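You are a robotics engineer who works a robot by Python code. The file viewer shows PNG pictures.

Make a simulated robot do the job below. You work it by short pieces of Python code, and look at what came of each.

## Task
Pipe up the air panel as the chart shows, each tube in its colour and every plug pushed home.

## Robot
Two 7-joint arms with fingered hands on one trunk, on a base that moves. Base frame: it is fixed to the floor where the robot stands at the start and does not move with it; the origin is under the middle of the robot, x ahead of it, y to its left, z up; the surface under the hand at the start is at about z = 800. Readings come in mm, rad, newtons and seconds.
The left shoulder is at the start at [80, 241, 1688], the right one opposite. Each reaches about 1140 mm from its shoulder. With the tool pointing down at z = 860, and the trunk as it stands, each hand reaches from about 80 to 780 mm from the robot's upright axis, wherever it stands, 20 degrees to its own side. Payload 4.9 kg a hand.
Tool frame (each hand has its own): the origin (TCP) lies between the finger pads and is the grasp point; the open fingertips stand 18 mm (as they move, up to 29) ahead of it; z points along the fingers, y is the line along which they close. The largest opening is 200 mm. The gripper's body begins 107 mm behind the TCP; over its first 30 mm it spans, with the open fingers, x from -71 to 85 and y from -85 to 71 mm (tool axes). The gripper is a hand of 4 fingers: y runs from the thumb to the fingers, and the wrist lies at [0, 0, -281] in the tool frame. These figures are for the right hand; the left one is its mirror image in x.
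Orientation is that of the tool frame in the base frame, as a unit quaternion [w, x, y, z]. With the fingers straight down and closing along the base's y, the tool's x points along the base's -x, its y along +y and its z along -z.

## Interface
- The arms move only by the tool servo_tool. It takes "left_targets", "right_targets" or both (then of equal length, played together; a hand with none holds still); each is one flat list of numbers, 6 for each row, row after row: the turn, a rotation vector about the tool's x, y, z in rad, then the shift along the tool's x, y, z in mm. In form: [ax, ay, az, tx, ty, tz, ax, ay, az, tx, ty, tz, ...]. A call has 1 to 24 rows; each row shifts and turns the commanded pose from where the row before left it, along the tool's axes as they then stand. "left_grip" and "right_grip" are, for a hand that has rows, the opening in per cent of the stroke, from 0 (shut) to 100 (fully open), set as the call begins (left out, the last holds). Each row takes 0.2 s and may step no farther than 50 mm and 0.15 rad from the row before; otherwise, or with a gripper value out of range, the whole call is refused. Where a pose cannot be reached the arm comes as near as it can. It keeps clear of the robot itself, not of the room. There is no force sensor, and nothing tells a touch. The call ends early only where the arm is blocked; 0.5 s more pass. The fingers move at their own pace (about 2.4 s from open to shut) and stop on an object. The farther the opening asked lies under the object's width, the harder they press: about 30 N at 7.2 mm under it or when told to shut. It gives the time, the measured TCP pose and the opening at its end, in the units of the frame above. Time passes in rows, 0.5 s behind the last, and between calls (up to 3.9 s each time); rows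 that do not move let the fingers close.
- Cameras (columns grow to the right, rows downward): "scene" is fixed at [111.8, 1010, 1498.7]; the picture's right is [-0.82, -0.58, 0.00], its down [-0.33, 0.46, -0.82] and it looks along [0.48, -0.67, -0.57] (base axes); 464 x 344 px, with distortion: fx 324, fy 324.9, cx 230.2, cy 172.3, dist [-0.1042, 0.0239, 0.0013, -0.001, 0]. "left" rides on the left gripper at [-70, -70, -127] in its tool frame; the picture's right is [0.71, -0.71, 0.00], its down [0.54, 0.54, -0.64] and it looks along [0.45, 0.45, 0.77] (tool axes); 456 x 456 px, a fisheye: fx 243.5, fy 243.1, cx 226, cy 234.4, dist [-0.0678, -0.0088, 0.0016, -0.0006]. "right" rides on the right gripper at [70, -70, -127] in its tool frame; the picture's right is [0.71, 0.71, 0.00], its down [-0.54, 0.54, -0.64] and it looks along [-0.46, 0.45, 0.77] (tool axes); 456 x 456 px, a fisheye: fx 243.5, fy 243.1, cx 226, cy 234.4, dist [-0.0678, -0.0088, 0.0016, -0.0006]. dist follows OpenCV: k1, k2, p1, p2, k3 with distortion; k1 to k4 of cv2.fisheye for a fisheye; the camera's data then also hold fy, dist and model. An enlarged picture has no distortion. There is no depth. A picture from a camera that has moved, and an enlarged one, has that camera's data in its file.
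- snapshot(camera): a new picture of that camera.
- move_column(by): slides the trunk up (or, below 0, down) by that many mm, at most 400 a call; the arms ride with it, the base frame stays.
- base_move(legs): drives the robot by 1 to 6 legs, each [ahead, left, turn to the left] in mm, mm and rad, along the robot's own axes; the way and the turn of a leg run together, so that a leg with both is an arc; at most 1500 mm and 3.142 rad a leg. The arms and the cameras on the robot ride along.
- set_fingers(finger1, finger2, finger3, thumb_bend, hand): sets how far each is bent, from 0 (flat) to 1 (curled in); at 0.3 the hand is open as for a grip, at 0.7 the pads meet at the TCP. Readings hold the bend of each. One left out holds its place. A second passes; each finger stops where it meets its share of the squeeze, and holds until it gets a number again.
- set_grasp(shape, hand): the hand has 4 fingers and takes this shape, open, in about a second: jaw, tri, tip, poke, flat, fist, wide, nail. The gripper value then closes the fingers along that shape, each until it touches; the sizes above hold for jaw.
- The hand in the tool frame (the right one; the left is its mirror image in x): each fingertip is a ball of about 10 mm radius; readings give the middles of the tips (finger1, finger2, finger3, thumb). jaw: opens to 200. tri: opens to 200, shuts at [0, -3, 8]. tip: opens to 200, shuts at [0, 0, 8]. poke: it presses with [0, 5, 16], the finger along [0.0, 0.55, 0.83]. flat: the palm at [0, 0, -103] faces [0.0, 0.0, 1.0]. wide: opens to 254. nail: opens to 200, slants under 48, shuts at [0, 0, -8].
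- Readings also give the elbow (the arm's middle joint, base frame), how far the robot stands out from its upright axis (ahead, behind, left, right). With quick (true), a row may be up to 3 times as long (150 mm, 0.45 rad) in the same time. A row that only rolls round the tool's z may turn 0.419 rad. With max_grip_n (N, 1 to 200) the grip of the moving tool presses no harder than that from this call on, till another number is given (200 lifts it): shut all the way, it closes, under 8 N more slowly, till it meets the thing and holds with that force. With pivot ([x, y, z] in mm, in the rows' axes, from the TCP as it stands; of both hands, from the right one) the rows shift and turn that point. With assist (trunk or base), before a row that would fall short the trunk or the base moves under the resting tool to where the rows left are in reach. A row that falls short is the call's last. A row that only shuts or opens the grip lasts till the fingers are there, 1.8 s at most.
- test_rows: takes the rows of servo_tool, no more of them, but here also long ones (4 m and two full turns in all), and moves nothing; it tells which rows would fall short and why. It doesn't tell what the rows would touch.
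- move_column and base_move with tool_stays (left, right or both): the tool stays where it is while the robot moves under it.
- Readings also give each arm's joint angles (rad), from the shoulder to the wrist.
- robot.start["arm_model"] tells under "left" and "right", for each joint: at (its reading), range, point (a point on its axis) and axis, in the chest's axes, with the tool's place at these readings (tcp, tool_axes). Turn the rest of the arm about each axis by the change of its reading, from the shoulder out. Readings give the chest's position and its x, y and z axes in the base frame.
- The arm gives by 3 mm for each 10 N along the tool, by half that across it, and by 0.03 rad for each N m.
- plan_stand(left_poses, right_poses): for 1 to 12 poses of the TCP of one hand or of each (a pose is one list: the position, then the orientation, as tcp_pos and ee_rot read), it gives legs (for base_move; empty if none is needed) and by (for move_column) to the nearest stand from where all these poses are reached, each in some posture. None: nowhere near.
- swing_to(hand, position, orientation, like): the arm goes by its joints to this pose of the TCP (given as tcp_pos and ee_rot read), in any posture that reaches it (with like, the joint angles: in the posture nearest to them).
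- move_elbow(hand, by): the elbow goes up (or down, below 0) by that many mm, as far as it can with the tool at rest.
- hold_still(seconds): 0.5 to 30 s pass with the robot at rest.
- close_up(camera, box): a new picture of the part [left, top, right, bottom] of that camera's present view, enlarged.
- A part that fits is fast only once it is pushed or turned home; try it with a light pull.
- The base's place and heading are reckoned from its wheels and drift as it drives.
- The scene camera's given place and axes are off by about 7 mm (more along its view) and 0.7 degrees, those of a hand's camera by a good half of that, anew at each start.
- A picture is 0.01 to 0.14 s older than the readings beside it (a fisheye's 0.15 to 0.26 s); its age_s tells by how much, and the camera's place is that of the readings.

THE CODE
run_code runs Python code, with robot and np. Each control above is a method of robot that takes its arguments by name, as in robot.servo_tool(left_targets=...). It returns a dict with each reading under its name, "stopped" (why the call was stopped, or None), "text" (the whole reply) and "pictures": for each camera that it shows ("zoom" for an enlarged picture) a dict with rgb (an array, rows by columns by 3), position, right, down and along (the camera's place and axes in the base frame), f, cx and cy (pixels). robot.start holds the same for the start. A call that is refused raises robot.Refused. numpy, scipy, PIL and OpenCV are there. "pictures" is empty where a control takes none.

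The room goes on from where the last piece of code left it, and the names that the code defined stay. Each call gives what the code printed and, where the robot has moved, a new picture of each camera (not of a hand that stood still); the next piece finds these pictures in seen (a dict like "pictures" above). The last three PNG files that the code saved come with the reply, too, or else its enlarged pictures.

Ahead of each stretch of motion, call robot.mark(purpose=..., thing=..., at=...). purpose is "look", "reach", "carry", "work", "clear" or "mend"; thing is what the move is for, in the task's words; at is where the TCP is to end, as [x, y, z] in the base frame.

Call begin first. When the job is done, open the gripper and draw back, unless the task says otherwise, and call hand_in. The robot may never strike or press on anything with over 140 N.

Request:
begin()

```text
The code runs in /workdir/runs/start0.
time: 0.0
left_tcp_pos: [587.6, 431.3, 1118.0]
left_ee_rot: [0.0, 0.0, 1.0, -0.001]
left_gripper_width: 199.9
left_shape: jaw
left_bend: [0.3, 0.3, 0.3, 0.3]
left_fingertips: [[-110.6, -0.3, 7.9], [-0.1, 110.1, 8.9], [109.7, 0.4, 8.2], [0.3, -110.6, 8.6]]
left_joint angles: [0.286, 0.237, 0.087, 1.775, -0.021, -2.007, 1.19]
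left_elbow: [216.1, 285.5, 1264.3]
right_tcp_pos: [657.0, -167.5, 1046.8]
right_ee_rot: [-0.002, 0.0, 1.0, 0.001]
right_gripper_width: 199.8
right_shape: jaw
right_bend: [0.3, 0.3, 0.3, 0.3]
right_fingertips: [[108.7, 0.5, 8.3], [-0.2, 109.2, 7.8], [-108.6, -0.4, 7.7], [0.3, -110.4, 8.4]]
right_joint angles: [-0.021, 0.288, -0.136, 1.529, 0.038, -1.812, -1.41]
right_elbow: [245.2, -231.3, 1271.2]
trunk travel left (down, up): [-706.0, 134.0]
robot x, y, heading: [0.5, -5.0, 0.002]
stands out: [777.0, 300.0, 552.0, 320.0]
chest position: [6.0, 1.1, 1688.3]
chest axes: [[1.0, 0.0, -0.0038], [0.0, 1.0, -0.0007], [0.0038, 0.0007, 1.0]]
at 0 s; pictures: scene, right, left
```

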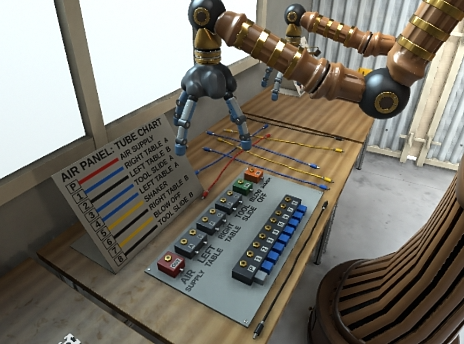

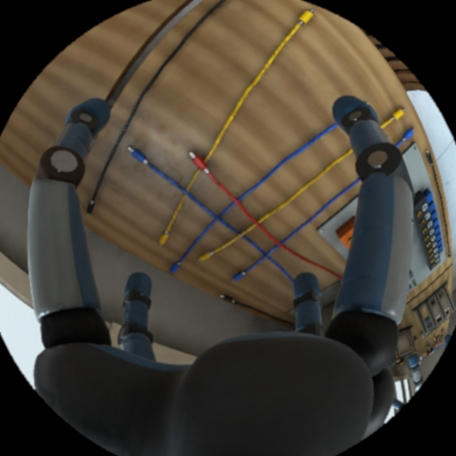

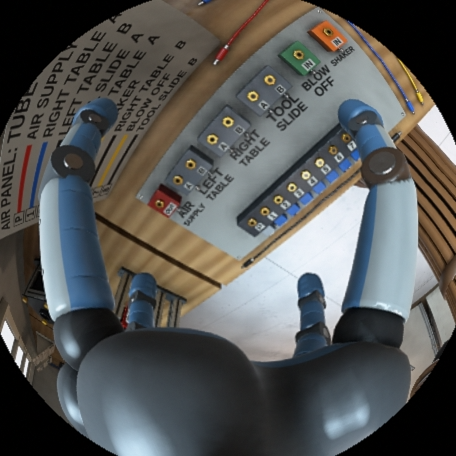

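```python
import numpy as np, cv2, os
from PIL import Image
print(robot.start.keys())
print(robot.start['arm_model'])
for k,v in robot.start['pictures'].items():
    print(k,{a:b for a,b in v.items() if a!='rgb'})
r=robot.close_up(camera='scene',box=[45,110,205,280])
Image.fromarray(r['pictures']['zoom']['rgb']).save('a.png')
print({a:b for a,b in r['pictures']['zoom'].items() if a!='rgb'}, r['pictures']['zoom']['rgb'].shape)
r=robot.close_up(camera='scene',box=[140,160,340,340])
Image.fromarray(r['pictures']['zoom']['rgb']).save('b.png')
r=robot.close_up(camera='scene',box=[180,90,380,240])
Image.fromarray(r['pictures']['zoom']['rgb']).save('c.png')
```

```text
dict_keys(['stopped', 'text', 'time', 'left_tcp_pos', 'left_ee_rot', 'left_gripper_width', 'left_shape', 'left_bend', 'left_fingertips', 'left_joint angles', 'left_elbow', 'right_tcp_pos', 'right_ee_rot', 'right_gripper_width', 'right_shape', 'right_bend', 'right_fingertips', 'right_joint angles', 'right_elbow', 'trunk travel left (down, up)', 'robot x, y, heading', 'stands out', 'chest position', 'chest axes', 'pictures', 'arm_model'])
{'left': {'at': [0.28623, 0.23684, 0.08796, 1.77465, -0.02164, -2.008, 1.18962], 'range': [[-1.8675, 1.8675], [-1.15192, 2.16421], [-2.56563, 2.56563], [0.03491, 2.56563], [-2.86234, 2.86234], [-2.00713, 2.00713], [-3.00197, 3.00197]], 'point': [[73.1, 239.7, 110.9], [73.6, 239.7, 0.6], [104.3, 248.7, -129.7], [213.3, 284.5, -423.9], [340.8, 334.7, -404.6], [576.1, 429.2, -284.1], [576.6, 429.2, -354.1]], 'axis': [[-0.0038, -0.0007, 1.0], [0.2824, -0.9593, 0.0004], [-0.2287, -0.0669, 0.9712], [0.3632, -0.9315, 0.0213], [-0.8382, -0.3366, -0.4291], [0.3719, -0.9283, 0.0018], [-0.0065, -0.0007, 1.0]], 'slides': [False, False, False, False, False, False, False], 'tcp': [577.9, 429.4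, -564.9], 'tool_axes': [[-1.0, 0.0, -0.0065], [0.0, 1.0, 0.0007], [0.0065, 0.0007, -1.0]]}, 'right': {'at': [-0.02077, 0.28763, -0.13544, 1.52908, 0.03892, -1.8113, -1.4104], 'range': [[-1.8675, 1.8675], [-1.15192, 2.16421], [-2.56563, 2.56563], [0.03491, 2.56563], [-2.86234, 2.86234], [-2.00713, 2.00713], [-3.00197, 3.00197]], 'point': [[73.1, -242.2, 110.6], [73.6, -242.1, 0.3], [112.1, -241.3, -128.2], [241.2, -232.8, -416.3], [377.9, -212.3, -424.1], [646.6, -168.9, -355.4], [647.0, -168.9, -425.4]], 'axis': [[0.0038, 0.0007, -1.0], [0.0208, -0.9998, -0.0006], [0.2872, 0.0066, -0.9578], [0.15, -0.988, 0.0382], [0.9572, 0.1547, 0.2446], [0.1595, -0.9872, 0.0004], [0.0067, 0.0007, -1.0]], 'slides': [False, False, False, False, False, False, False], 'tcp': [648.4, -168.7, -636.1], 'tool_axes': [[-1.0, 0.0002, -0.0067], [0.0002, 1.0, 0.0007], [0.0067, 0.0007, -1.0]]}}
scene {'position': array([ 111.8, 1010. , 1498.7]), 'right': array([-0.8157, -0.5785,  0.    ]), 'down': array([-0.3278,  0.4622, -0.824 ]), 'along': array([ 0.4767, -0.6721, -0.5667]), 'f': 324.0, 'cx': 230.2, 'cy': 172.3, 'fy': 324.9, 'dist': array([-0.1042,  0.0239,  0.0013, -0.001 ,  0.    ]), 'model': 'radial', 'age_s': 0.051}
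right {'position': array([ 588.6, -236.8, 1175.6]), 'right': array([-7.073e-01,  7.069e-01, -3.000e-04]), 'down': array([0.5415, 0.5422, 0.6425]), 'along': array([ 0.4544,  0.4543, -0.7663]), 'f': 243.5, 'cx': 226.0, 'cy': 234.4, 'fy': 243.1, 'dist': array([-0.0678, -0.0088,  0.0016, -0.0006]), 'model': 'fisheye', 'age_s': 0.185}
left {'position': array([ 656.2,  361.5, 1245.1]), 'right': array([-0.7072, -0.707 ,  0.0008]), 'down': array([-0.541 ,  0.5419,  0.6432]), 'along': array([-0.4552,  0.4545, -0.7656]), 'f': 243.5, 'cx': 226.0, 'cy': 234.4, 'fy': 243.1, 'dist': array([-0.0678, -0.0088,  0.0016, -0.0006]), 'model': 'fisheye', 'age_s': 0.205}
{'position': array([ 111.8, 1010. , 1498.7]), 'right': array([-0.8157, -0.5785,  0.    ]), 'down': array([-0.3278,  0.4622, -0.824 ]), 'along': array([ 0.4767, -0.6721, -0.5667]), 'f': 638.6, 'cx': 447.1, 'cy': 127.3, 'age_s': 0.051} (348, 464, 3)
at 0 s; pictures: a.png, b.png, c.png
```

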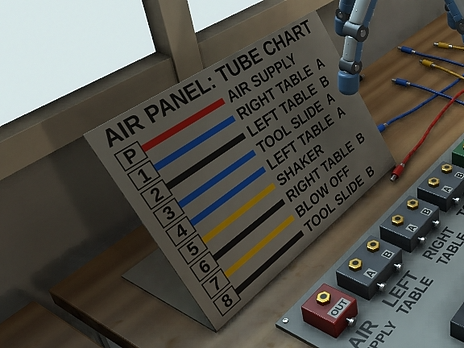

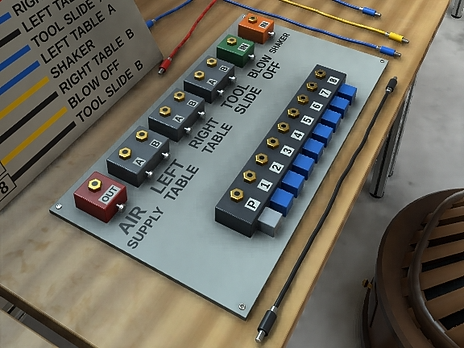

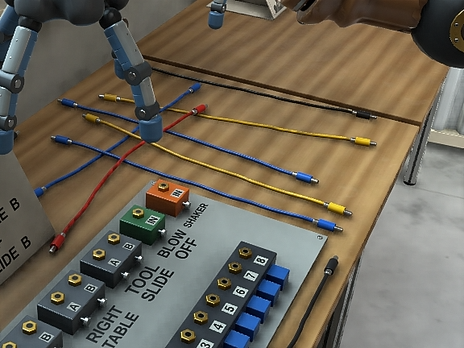

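```python
def zoom(cam,box,name,scale=2):
    r=robot.close_up(camera=cam,box=box)
    p=r['pictures']['zoom']
    im=Image.fromarray(p['rgb'])
    if scale!=1: im=im.resize((int(im.width*scale),int(im.height*scale)),Image.BICUBIC)
    im.save(name)
    return p
zoom('scene',[60,130,180,260],'a.png')
zoom('scene',[0,0,464,344],'b.png')
zoom('right',[60,0,420,330],'c.png')
```

```text
at 0 s; pictures: a.png, b.png, c.png
```

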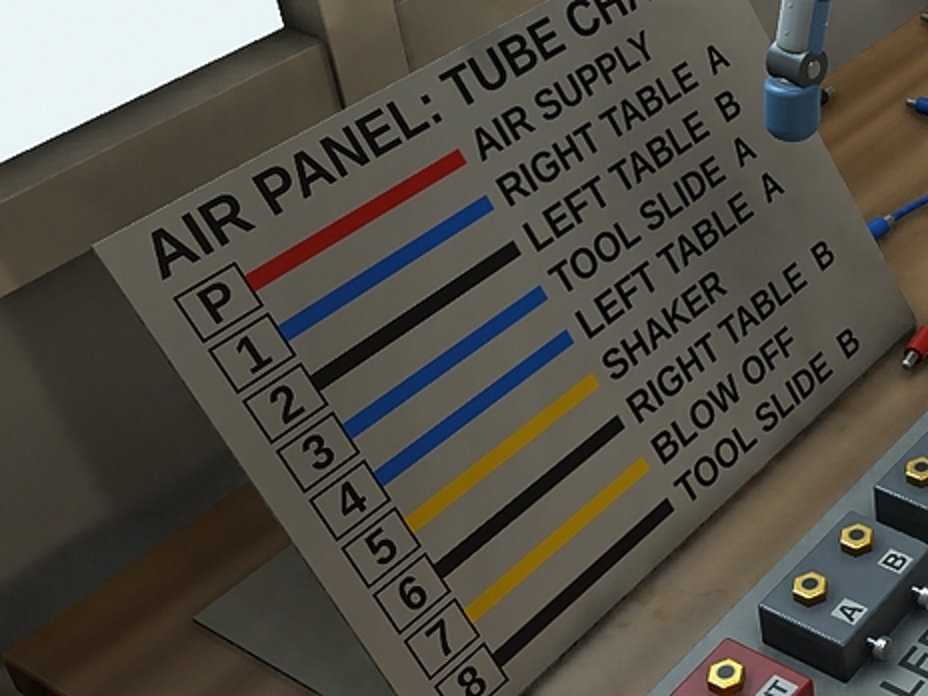

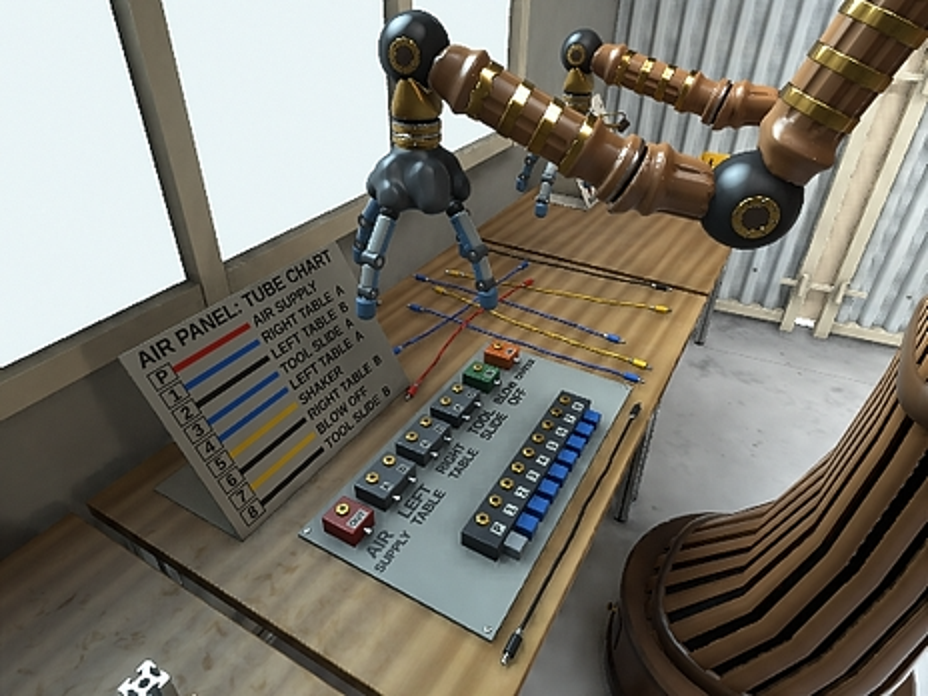

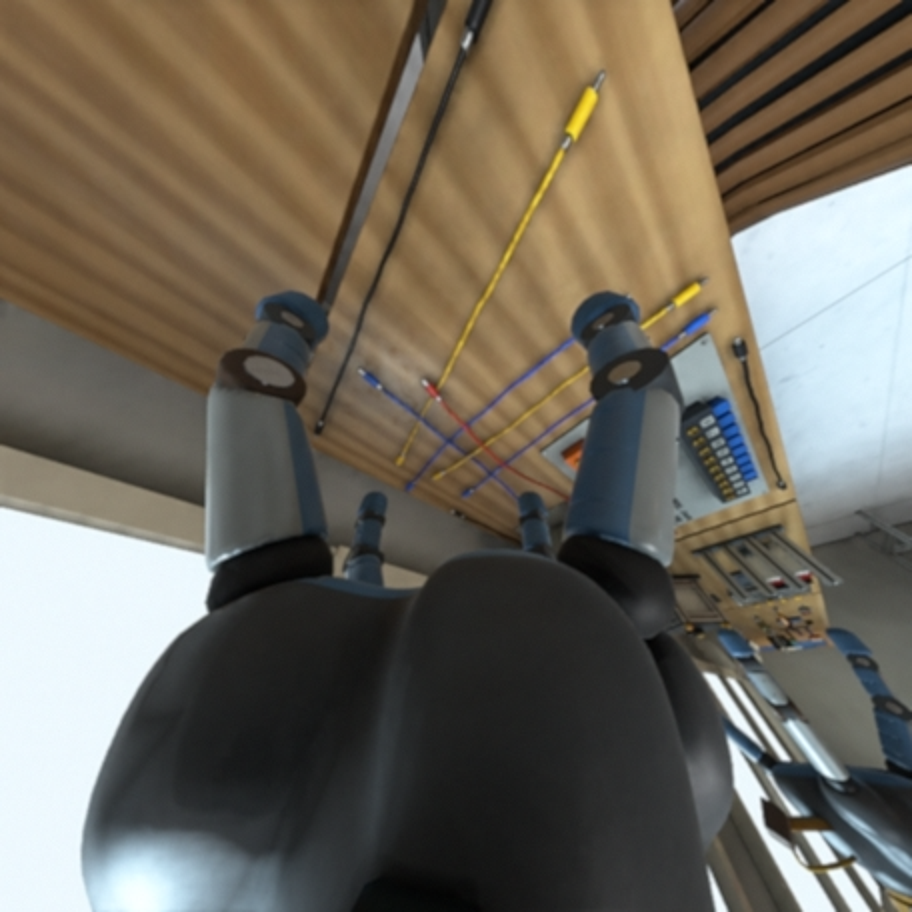

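```python
zoom('right',[190,250,330,350],'a.png')
zoom('scene',[170,120,250,200],'b.png')
zoom('left',[130,0,330,130],'c.png')
```

```text
at 0 s; pictures: a.png, b.png, c.png
```

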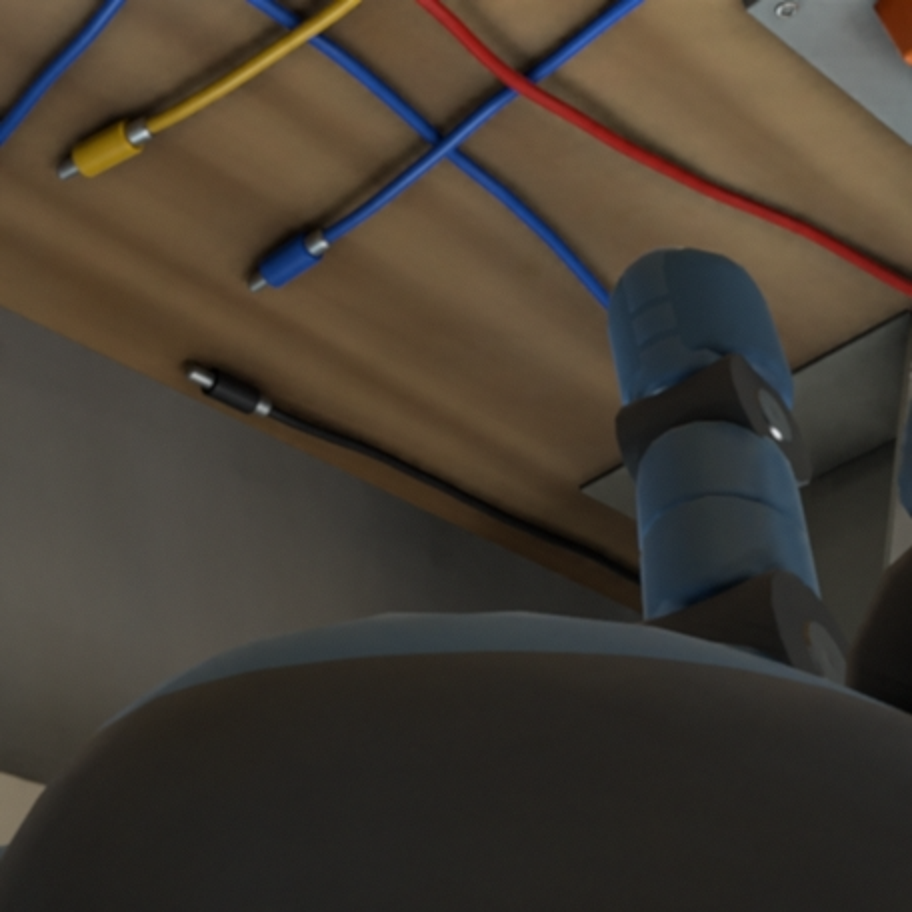

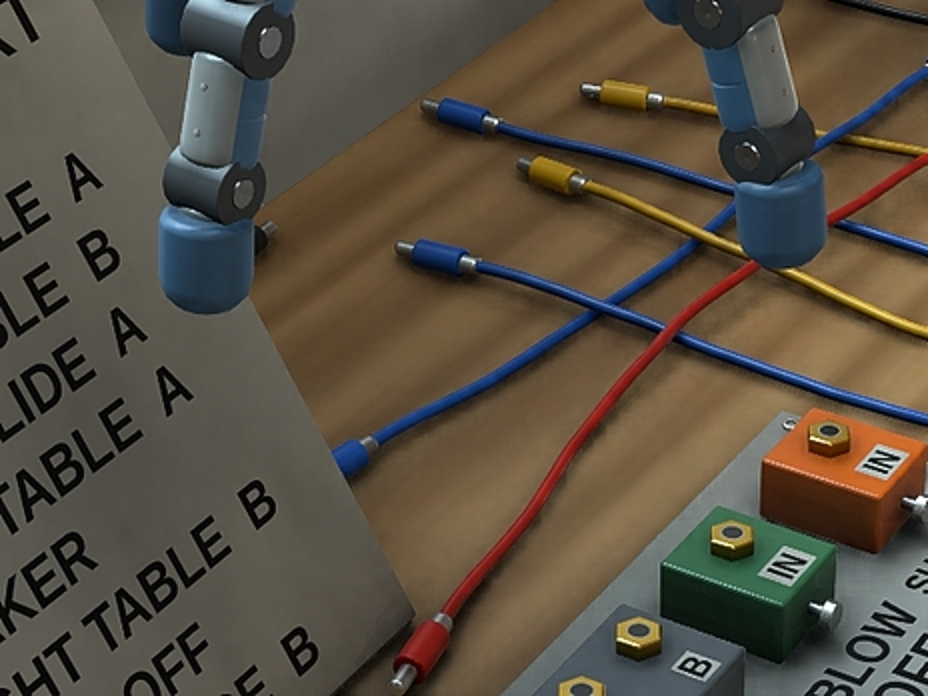

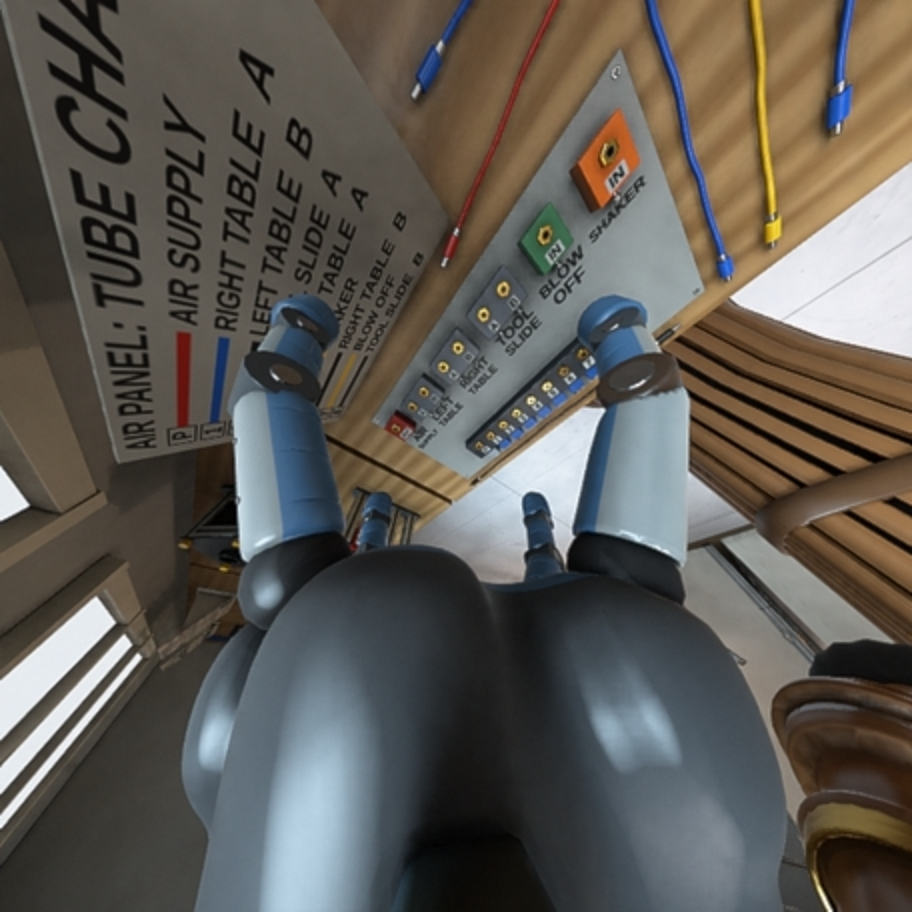

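```python
helper = r'''
import numpy as np, cv2
from PIL import Image, ImageDraw
from scipy.spatial.transform import Rotation as Rot
def camR(p): return np.array([p['right'],p['down'],p['along']],float)
def proj(p,X):
    X=np.asarray(X,float); sh=X.shape[:-1]
    Xc=(X.reshape(-1,3)-p['position'])@camR(p).T
    fy=p.get('fy',p['f']); m=p.get('model',None)
    if m=='fisheye':
        r=np.hypot(Xc[:,0],Xc[:,1]); th=np.arctan2(r,Xc[:,2]); k=p['dist']
        td=th*(1+k[0]*th**2+k[1]*th**4+k[2]*th**6+k[3]*th**8)
        x=Xc[:,0]/np.maximum(r,1e-9)*td; y=Xc[:,1]/np.maximum(r,1e-9)*td
        x[th>1.5]=1e3
    else:
        z=np.where(Xc[:,2]>1e-6,Xc[:,2],1e-6)
        x=Xc[:,0]/z; y=Xc[:,1]/z
        if m=='radial':
            k1,k2,p1,p2,k3=p['dist']; r2=x*x+y*y; c=1+k1*r2+k2*r2**2+k3*r2**3
            x,y=x*c+2*p1*x*y+p2*(r2+2*x*x), y*c+p1*(r2+2*y*y)+2*p2*x*y
    return np.stack([p['f']*x+p['cx'],fy*y+p['cy']],-1).reshape(*sh,2)
def ray(p,uv):
    uv=np.asarray(uv,float); fy=p.get('fy',p['f']); m=p.get('model',None)
    x=(uv[0]-p['cx'])/p['f']; y=(uv[1]-p['cy'])/fy
    if m=='fisheye':
        td=np.hypot(x,y); th=td; k=p['dist']
        for _ in range(30): th=td/(1+k[0]*th**2+k[1]*th**4+k[2]*th**6+k[3]*th**8)
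        d=np.array([x/max(td,1e-9)*np.sin(th),y/max(td,1e-9)*np.sin(th),np.cos(th)])
    else:
        if m=='radial':
            K=np.array([[p['f'],0,p['cx']],[0,fy,p['cy']],[0,0,1]])
            x,y=cv2.undistortPoints(uv.reshape(1,1,2),K,np.array(p['dist'])).ravel()
        d=np.array([x,y,1.])
    d=d@camR(p); return d/np.linalg.norm(d)
def onz(p,uv,z):
    d=ray(p,uv); return p['position']+d*(z-p['position'][2])/d[2]
def tri(obs):
    A=np.zeros((3,3));b=np.zeros(3);L=[]
    for p,uv in obs:
        d=ray(p,uv);M=np.eye(3)-np.outer(d,d);A+=M;b+=M@p['position'];L.append((M,p['position']))
    X=np.linalg.solve(A,b); return X,[round(float(np.linalg.norm(M@(X-o))),2) for M,o in L]
def ortho(p,x0,x1,y0,y1,z,s,grid=50,name=None):
    # picture: up = +x, left = +y
    W=int((y1-y0)*s);H=int((x1-x0)*s)
    ys=y1-(np.arange(W)+.5)/s; xs=x1-(np.arange(H)+.5)/s
    X=np.stack([*np.meshgrid(xs,ys,indexing='ij'),np.full((H,W),z)],-1)
    uv=proj(p,X).astype(np.float32)
    im=cv2.remap(np.ascontiguousarray(p['rgb']),uv[...,0],uv[...,1],cv2.INTER_CUBIC)
    if grid:
        ov=im.copy()
        for x in np.arange(np.ceil(x0/grid)*grid,x1,grid):
            v=int((x1-x)*s); cv2.line(ov,(0,v),(W,v),(0,255,255),1); cv2.putText(im,str(int(x)),(2,v-2),0,0.4,(255,255,255),1);cv2.putText(ov,str(int(x)),(2,v-2),0,0.4,(255,255,255),1)
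        for y in np.arange(np.ceil(y0/grid)*grid,y1,grid):
            u=int((y1-y)*s); cv2.line(ov,(u,0),(u,H),(0,255,255),1); cv2.putText(im,str(int(y)),(u+2,12),0,0.4,(255,255,255),1);cv2.putText(ov,str(int(y)),(u+2,12),0,0.4,(255,255,255),1)
        im=cv2.addWeighted(im,.75,ov,.25,0)
    if name: Image.fromarray(im).save(name)
    return im
def q2R(q): return Rot.from_quat([q[1],q[2],q[3],q[0]]).as_matrix()
def R2q(R):
    q=Rot.from_matrix(R).as_quat(); return [float(q[3]),float(q[0]),float(q[1]),float(q[2])]
'''
open('helper.py','w').write(helper); exec(helper)
P0=robot.start['pictures']
ortho(P0['scene'],250,1100,-450,850,800,0.9,name='a.png')
ortho(P0['right'],250,1100,-450,850,800,0.9,name='b.png')
ortho(P0['left'],250,1100,-450,850,800,0.9,name='c.png');
```

```text
at 0 s; pictures: a.png, b.png, c.png
```

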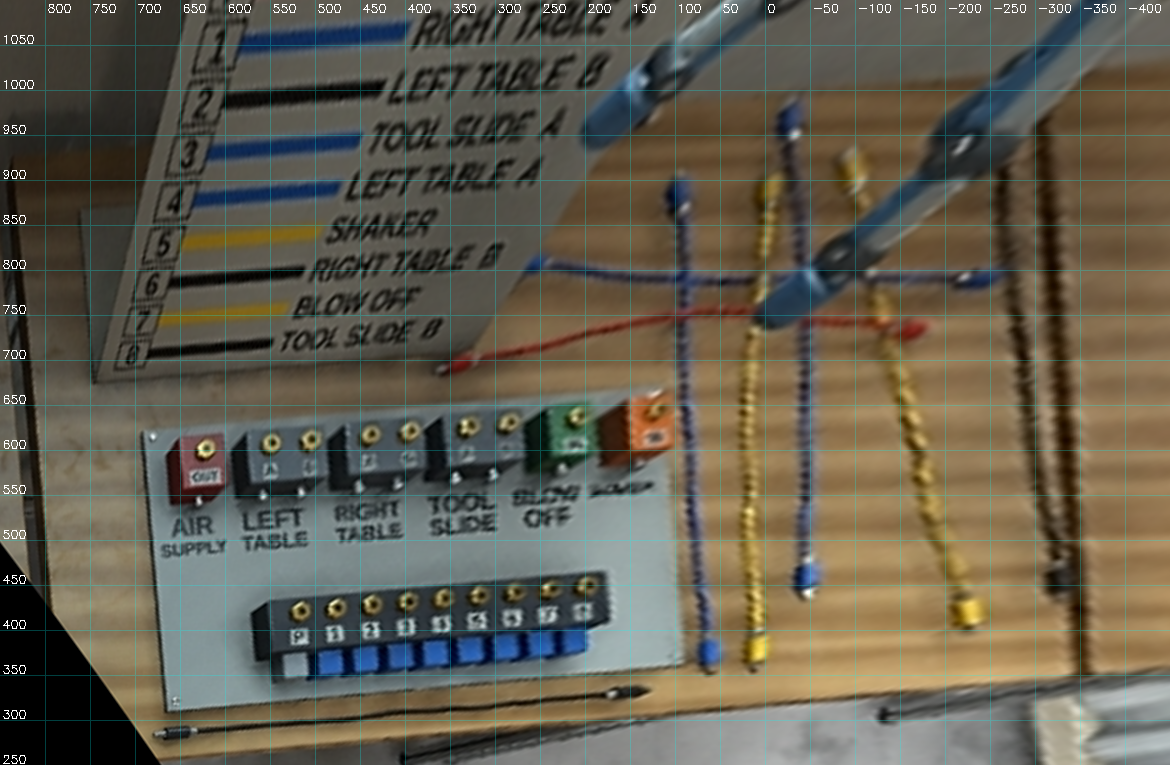

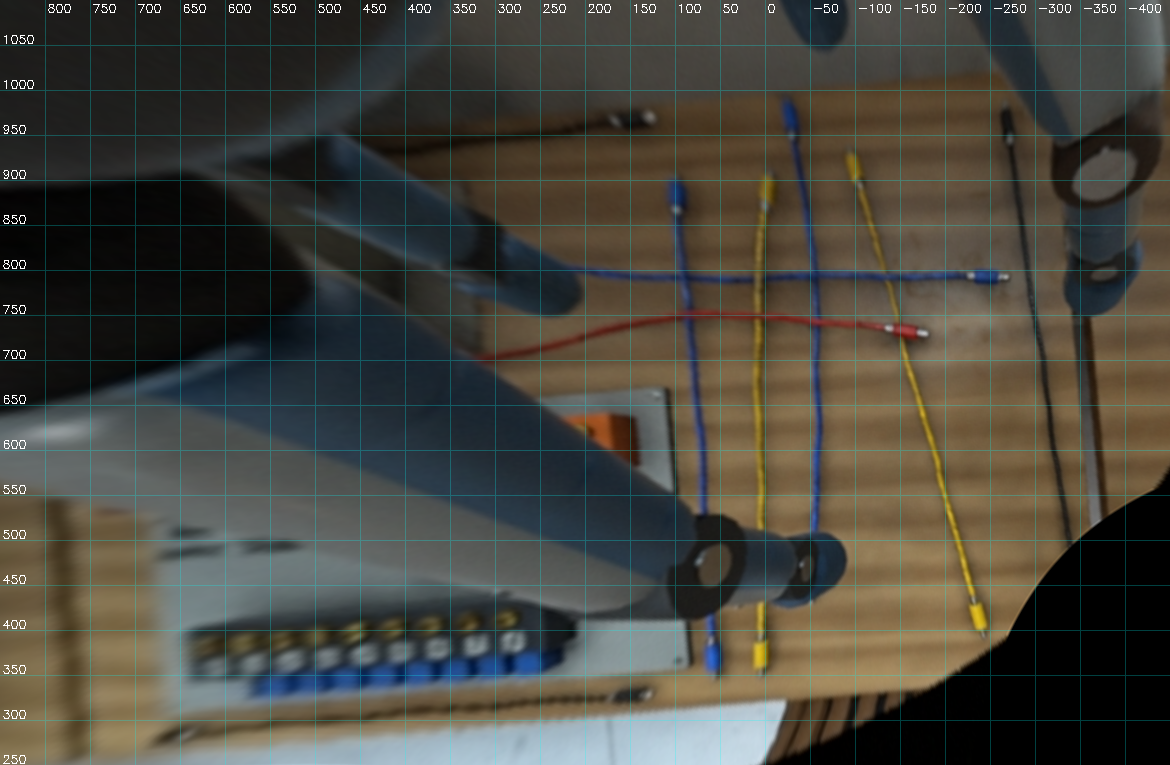

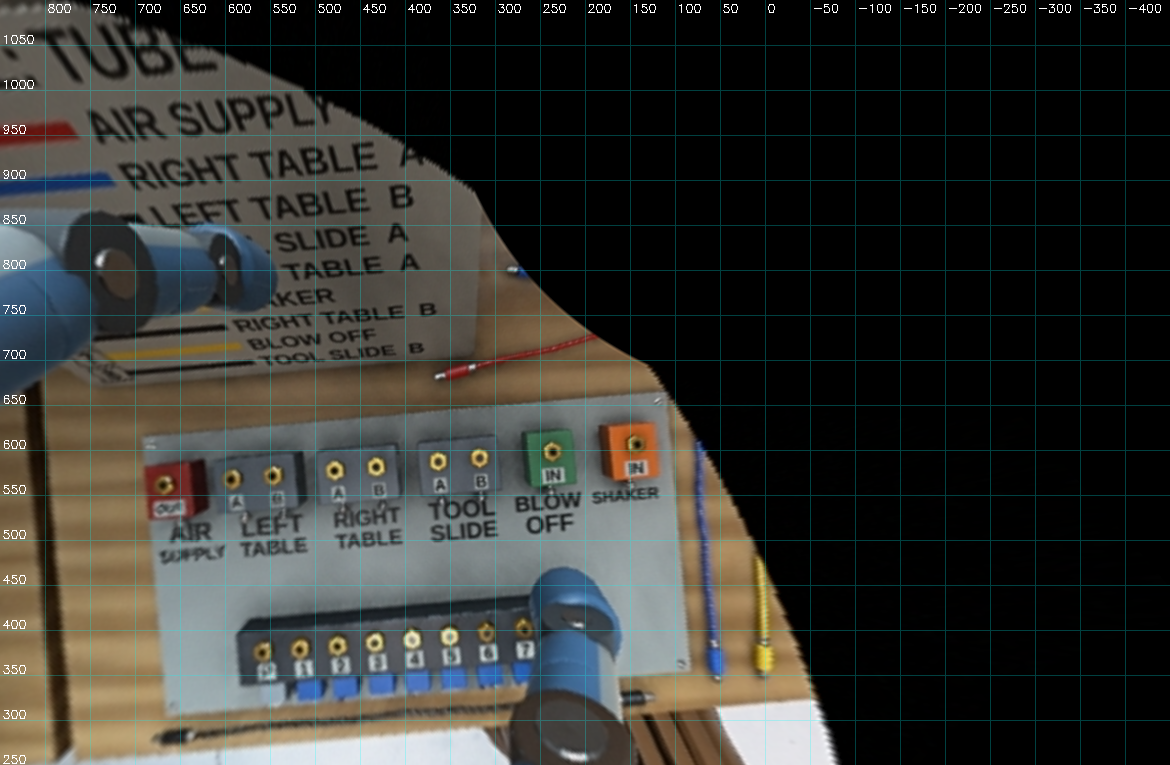

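```python
zh=zoom('scene',[160,60,270,170],'a.png')
zp=zoom('right',[170,130,230,190],'b.png')
zs=zoom('left',[235,160,311,236],'c.png')
for z in (zh,zp,zs): print({a:b for a,b in z.items() if a!='rgb'})
```

```text
{'position': array([ 111.8, 1010. , 1498.7]), 'right': array([-0.8157, -0.5785,  0.    ]), 'down': array([-0.3278,  0.4622, -0.824 ]), 'along': array([ 0.4767, -0.6721, -0.5667]), 'f': 1008.9, 'cx': 280.1, 'cy': 355.2, 'age_s': 0.051}
{'position': array([ 588.6, -236.8, 1175.6]), 'right': array([-7.073e-01,  7.069e-01, -3.000e-04]), 'down': array([0.5415, 0.5422, 0.6425]), 'along': array([ 0.4544,  0.4543, -0.7663]), 'f': 1563.3, 'cx': 413.5, 'cy': 745.1, 'age_s': 0.185}
{'position': array([ 656.2,  361.5, 1245.1]), 'right': array([-0.7072, -0.707 ,  0.0008]), 'down': array([-0.541 ,  0.5419,  0.6432]), 'along': array([-0.4552,  0.4545, -0.7656]), 'f': 1316.1, 'cx': -48.7, 'cy': 444.4, 'age_s': 0.205}
at 0 s; pictures: a.png, b.png, c.png
```

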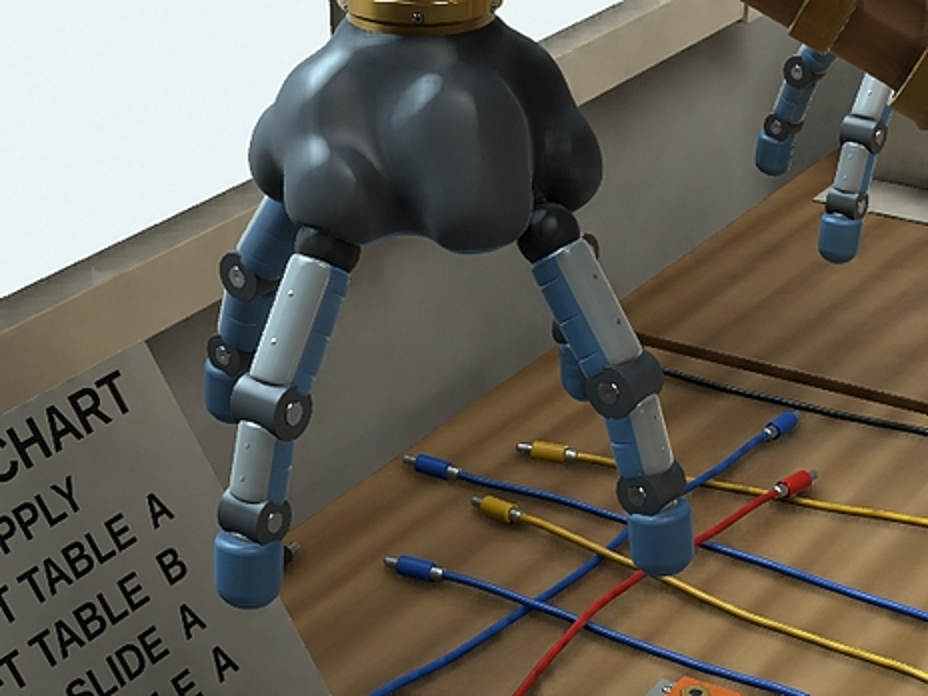

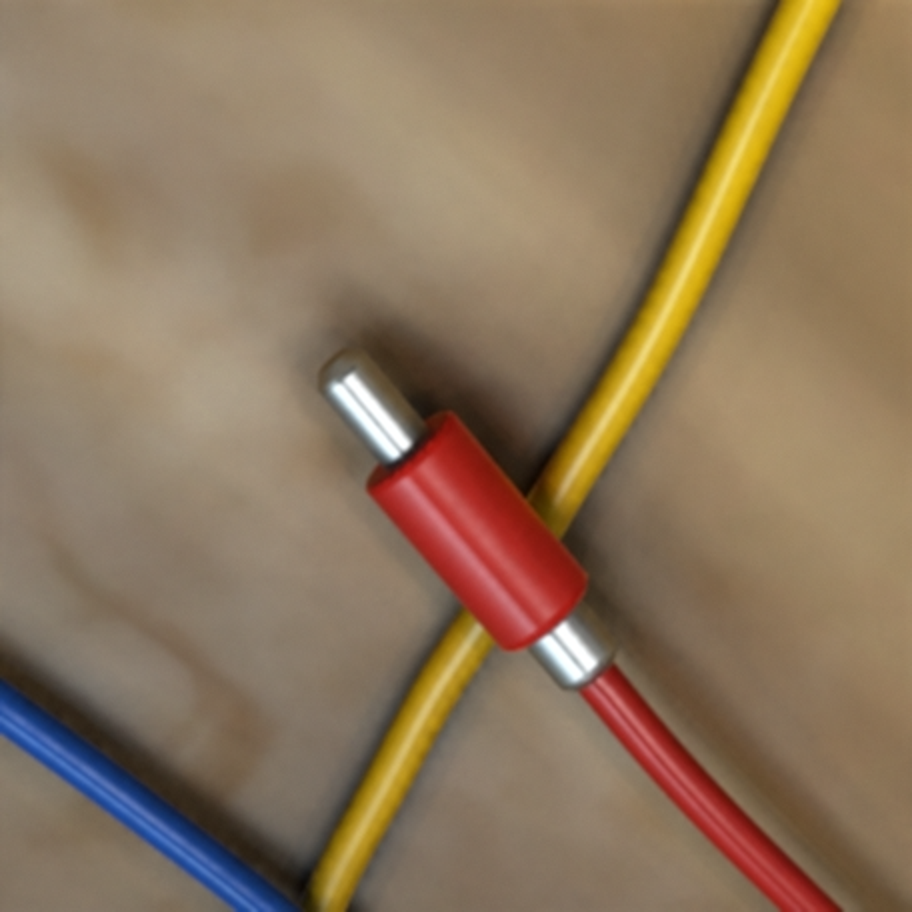

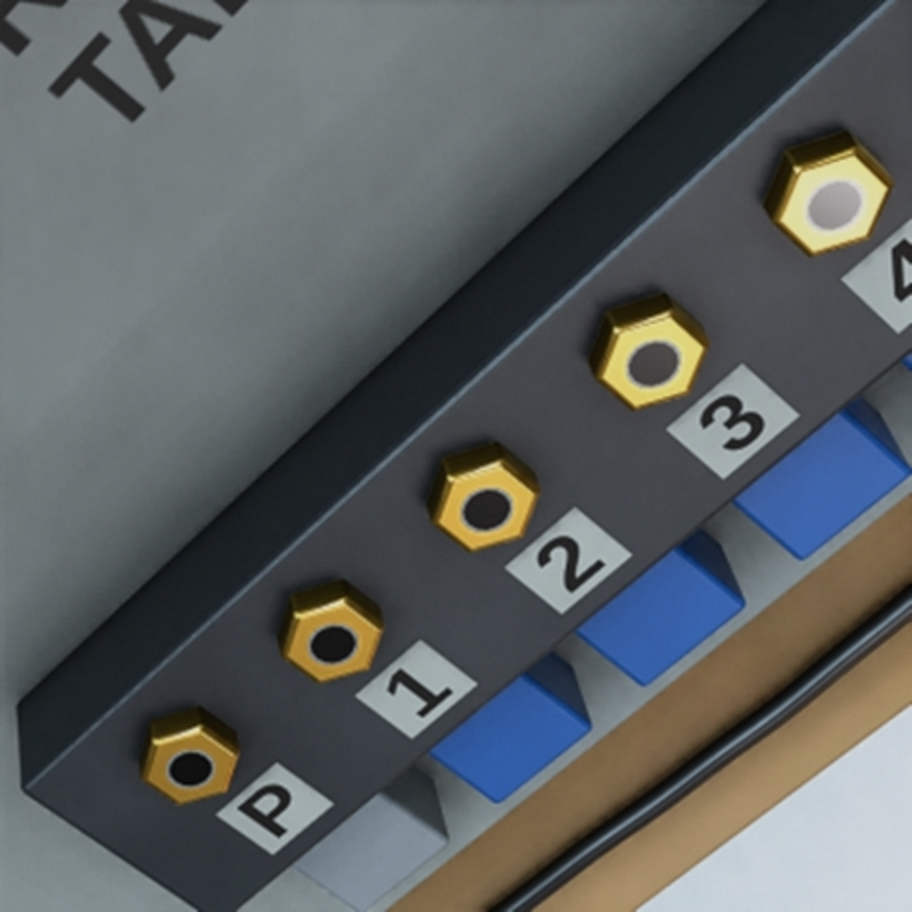

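```python
robot.mark(purpose='reach',thing='red tube plug (fold the spare fingers for a slanted pinch)',at=[657,-167.5,1046.8])
r=robot.set_fingers(finger1=1.0,finger3=1.0,hand='right')
print(r['text'])
zoom('scene',[240,55,310,125],'a.png')
```

```text
time: 2.0
left_tcp_pos: [587.4, 431.3, 1117.9]
left_ee_rot: [0.0, 0.0, 1.0, -0.002]
left_gripper_width: 199.9
left_shape: jaw
left_bend: [0.3, 0.3, 0.3, 0.3]
left_fingertips: [[-110.6, -0.3, 7.9], [-0.1, 110.1, 8.9], [109.7, 0.4, 8.2], [0.3, -110.6, 8.6]]
left_joint angles: [0.286, 0.237, 0.089, 1.773, -0.021, -2.009, 1.19]
left_elbow: [216.1, 285.5, 1264.3]
right_tcp_pos: [655.6, -168.1, 1047.9]
right_ee_rot: [-0.002, 0.0, 1.0, 0.0]
right_gripper_width: 96.1
right_shape: fingers
right_bend: [0.7, 0.3, 0.7, 0.32]
right_fingertips: [[17.3, 0.6, 0.9], [-0.2, 109.2, 7.8], [-17.4, -0.2, 1.1], [0.3, -110.4, 8.4]]
right_joint angles: [-0.019, 0.286, -0.136, 1.532, 0.038, -1.813, -1.412]
right_elbow: [244.3, -235.2, 1273.2]
trunk travel left (down, up): [-706.0, 134.0]
robot x, y, heading: [0.5, -5.0, 0.002]
stands out: [734.0, 300.0, 552.0, 319.0]
chest position: [5.9, 1.1, 1688.3]
chest axes: [[1.0, 0.0, -0.0038], [0.0, 1.0, -0.0007], [0.0038, 0.0007, 1.0]]
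at 2 s; pictures: scene, right, a.png
```

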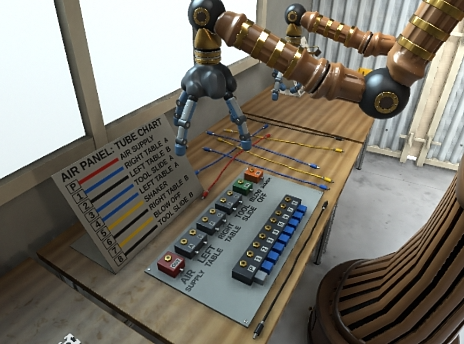

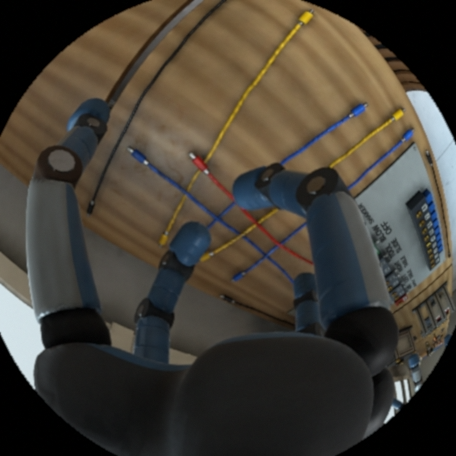

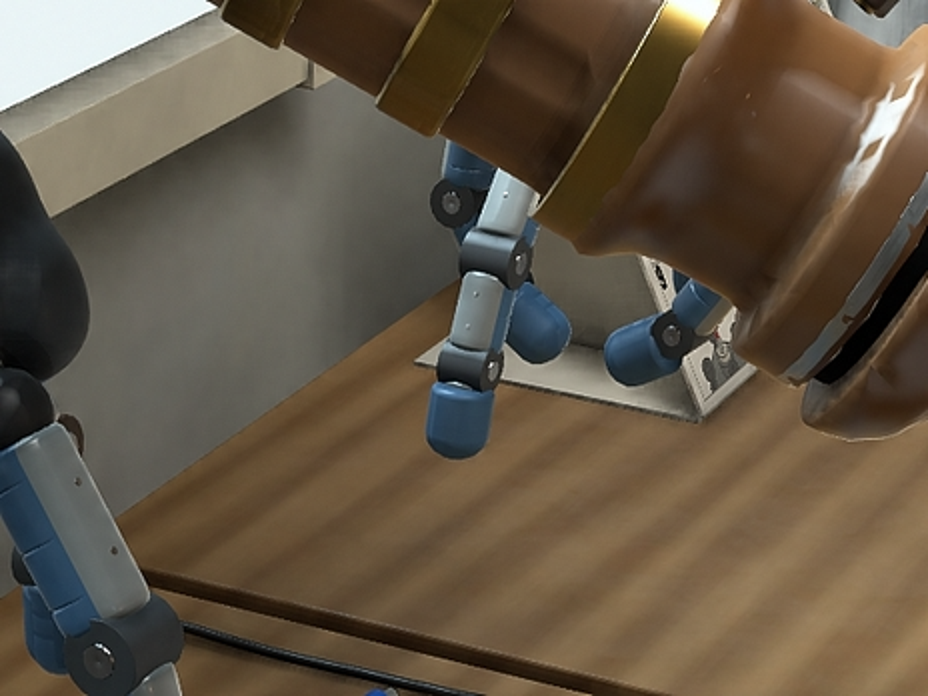

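```python
r=robot.snapshot(camera='right')
print(r['text'])
print(r.keys())
zoom('right',[130,130,340,340],'a.png')
r=robot.hold_still(seconds=0.5)
print(r['right_bend'],r['right_fingertips'],r['right_gripper_width'],r['time'])
```

```text
taken
dict_keys(['stopped', 'text', 'taken', 'pictures'])
[0.75, 0.3, 0.75, 0.32] [[6.6, -0.3, -5.8], [-0.2, 109.2, 7.8], [-7.2, 0.0, -6.3], [0.3, -110.4, 8.4]] 95.8 2.6
at 3 s; pictures: scene, a.png
```

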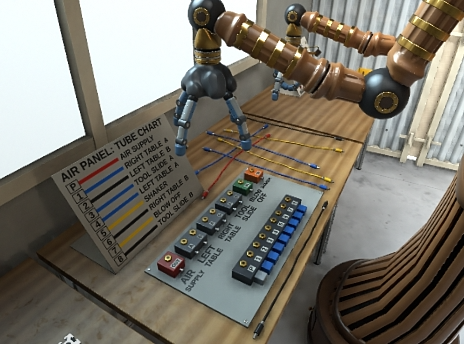

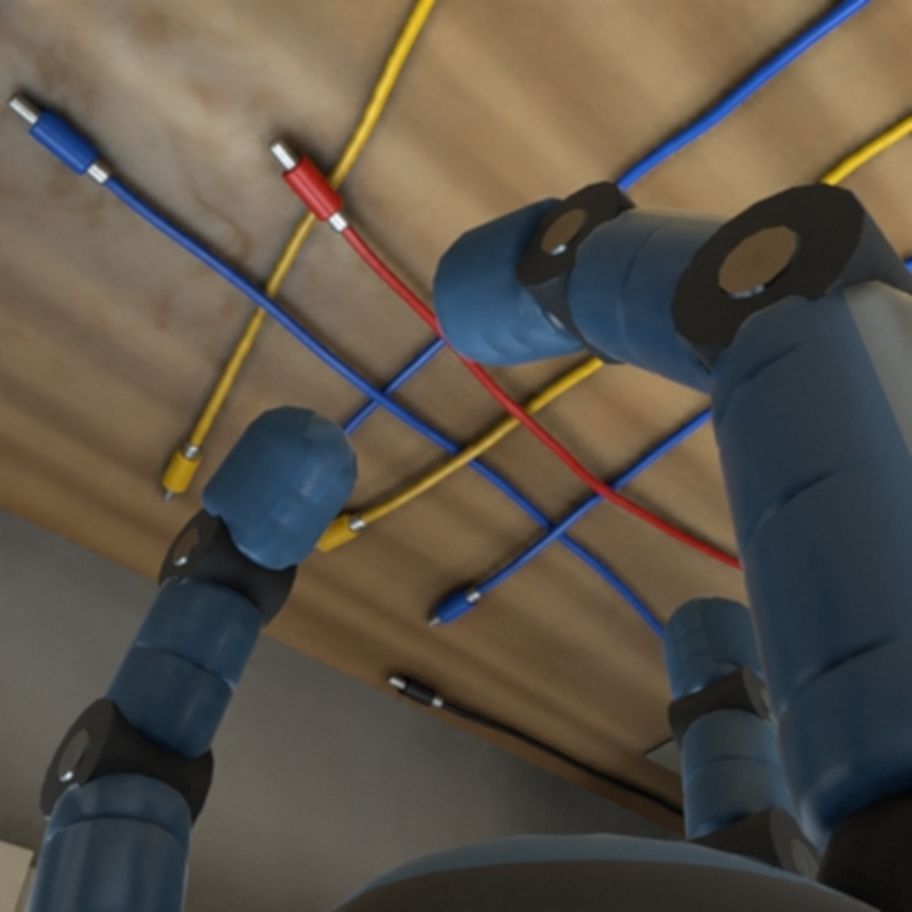

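```python
for i in range(3):
    r=robot.hold_still(seconds=0.7)
    print(r['right_bend'],r['right_fingertips'],r['right_gripper_width'],r['time'])
zoom('right',[130,130,340,340],'a.png')
zoom('scene',[240,55,310,125],'b.png')
```

```text
[0.75, 0.3, 0.75, 0.32] [[6.6, -0.3, -5.8], [-0.2, 109.2, 7.8], [-7.2, 0.0, -6.3], [0.3, -110.4, 8.4]] 95.9 3.3
[0.75, 0.3, 0.75, 0.32] [[6.6, -0.3, -5.8], [-0.2, 109.2, 7.8], [-7.2, 0.0, -6.3], [0.3, -110.4, 8.4]] 95.9 4.0
[0.75, 0.3, 0.75, 0.32] [[6.6, -0.3, -5.8], [-0.2, 109.2, 7.8], [-7.2, 0.0, -6.3], [0.3, -110.4, 8.4]] 95.9 4.7
at 5 s; pictures: scene, a.png, b.png
```

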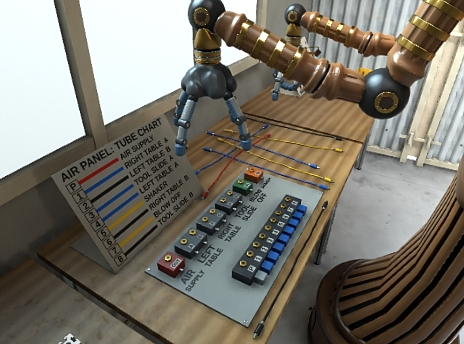

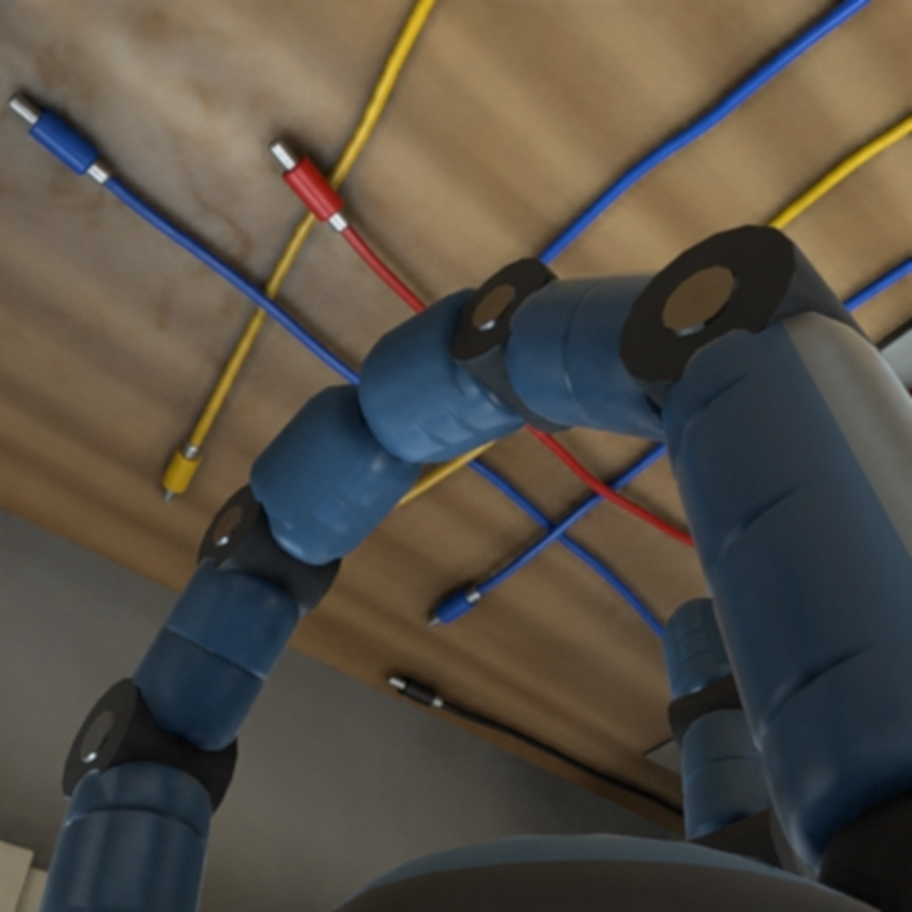

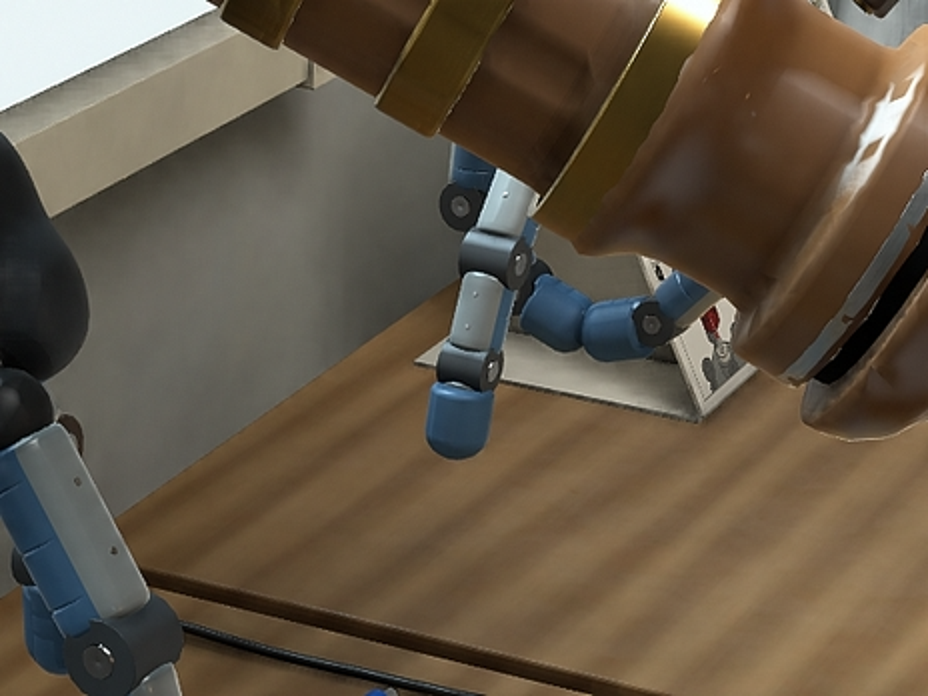

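```python
r=robot.set_fingers(finger3=0.0,hand='right')
print(r['right_bend'],r['right_fingertips'],r['time'])
r=robot.set_fingers(finger1=1.0,hand='right')
print(r['right_bend'],r['right_fingertips'],r['time'])
r=robot.hold_still(seconds=1.0)
print(r['right_bend'],r['right_fingertips'],r['time'])
zoom('scene',[235,50,315,130],'b.png')
```

```text
[0.93, 0.3, 0.51, 0.32] [[-22.9, -0.1, -40.8], [-0.2, 109.2, 7.8], [-52.3, -0.2, 13.5], [0.3, -110.4, 8.4]] 5.9
[1.0, 0.3, 0.23, 0.32] [[-25.9, -0.3, -56.7], [-0.2, 109.2, 7.8], [-121.2, -0.3, 3.2], [0.3, -110.4, 8.4]] 7.2
[1.0, 0.3, 0.1, 0.32] [[-25.9, -0.3, -56.7], [-0.2, 109.2, 7.8], [-139.1, 0.6, -8.8], [0.3, -110.4, 8.4]] 8.2
at 8 s; pictures: scene, right, b.png
```

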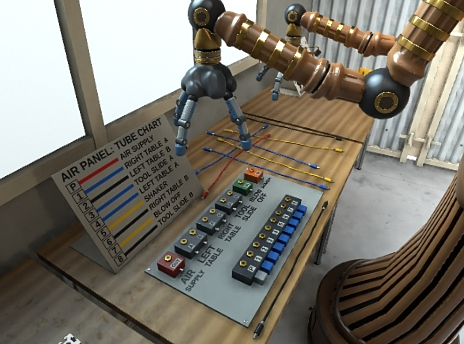

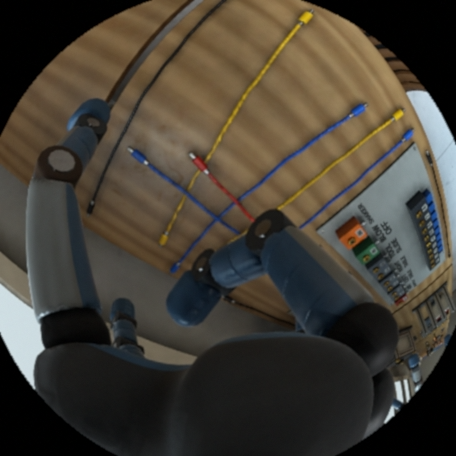

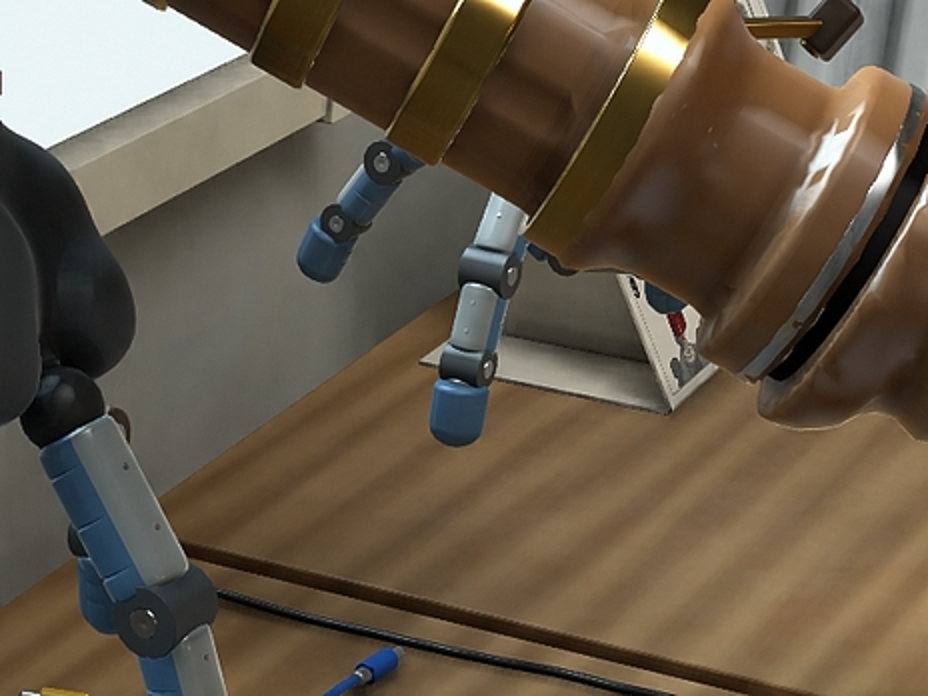

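```python
zc=zoom('right',[130,150,400,400],'a.png')
print({a:b for a,b in zc.items() if a!='rgb'})
print(r['right_tcp_pos'],r['right_ee_rot'])
```

```text
{'position': array([ 586.1, -236.4, 1176.5]), 'right': array([-0.7068,  0.7074,  0.0012]), 'down': array([0.5425, 0.5408, 0.6427]), 'along': array([ 0.454,  0.455, -0.766]), 'f': 237.6, 'cx': 129.6, 'cy': 130.0, 'age_s': 0.184}
[655.6, -168.0, 1047.8] [-0.002, 0.0, 1.0, 0.0]
at 8 s; pictures: a.png
```

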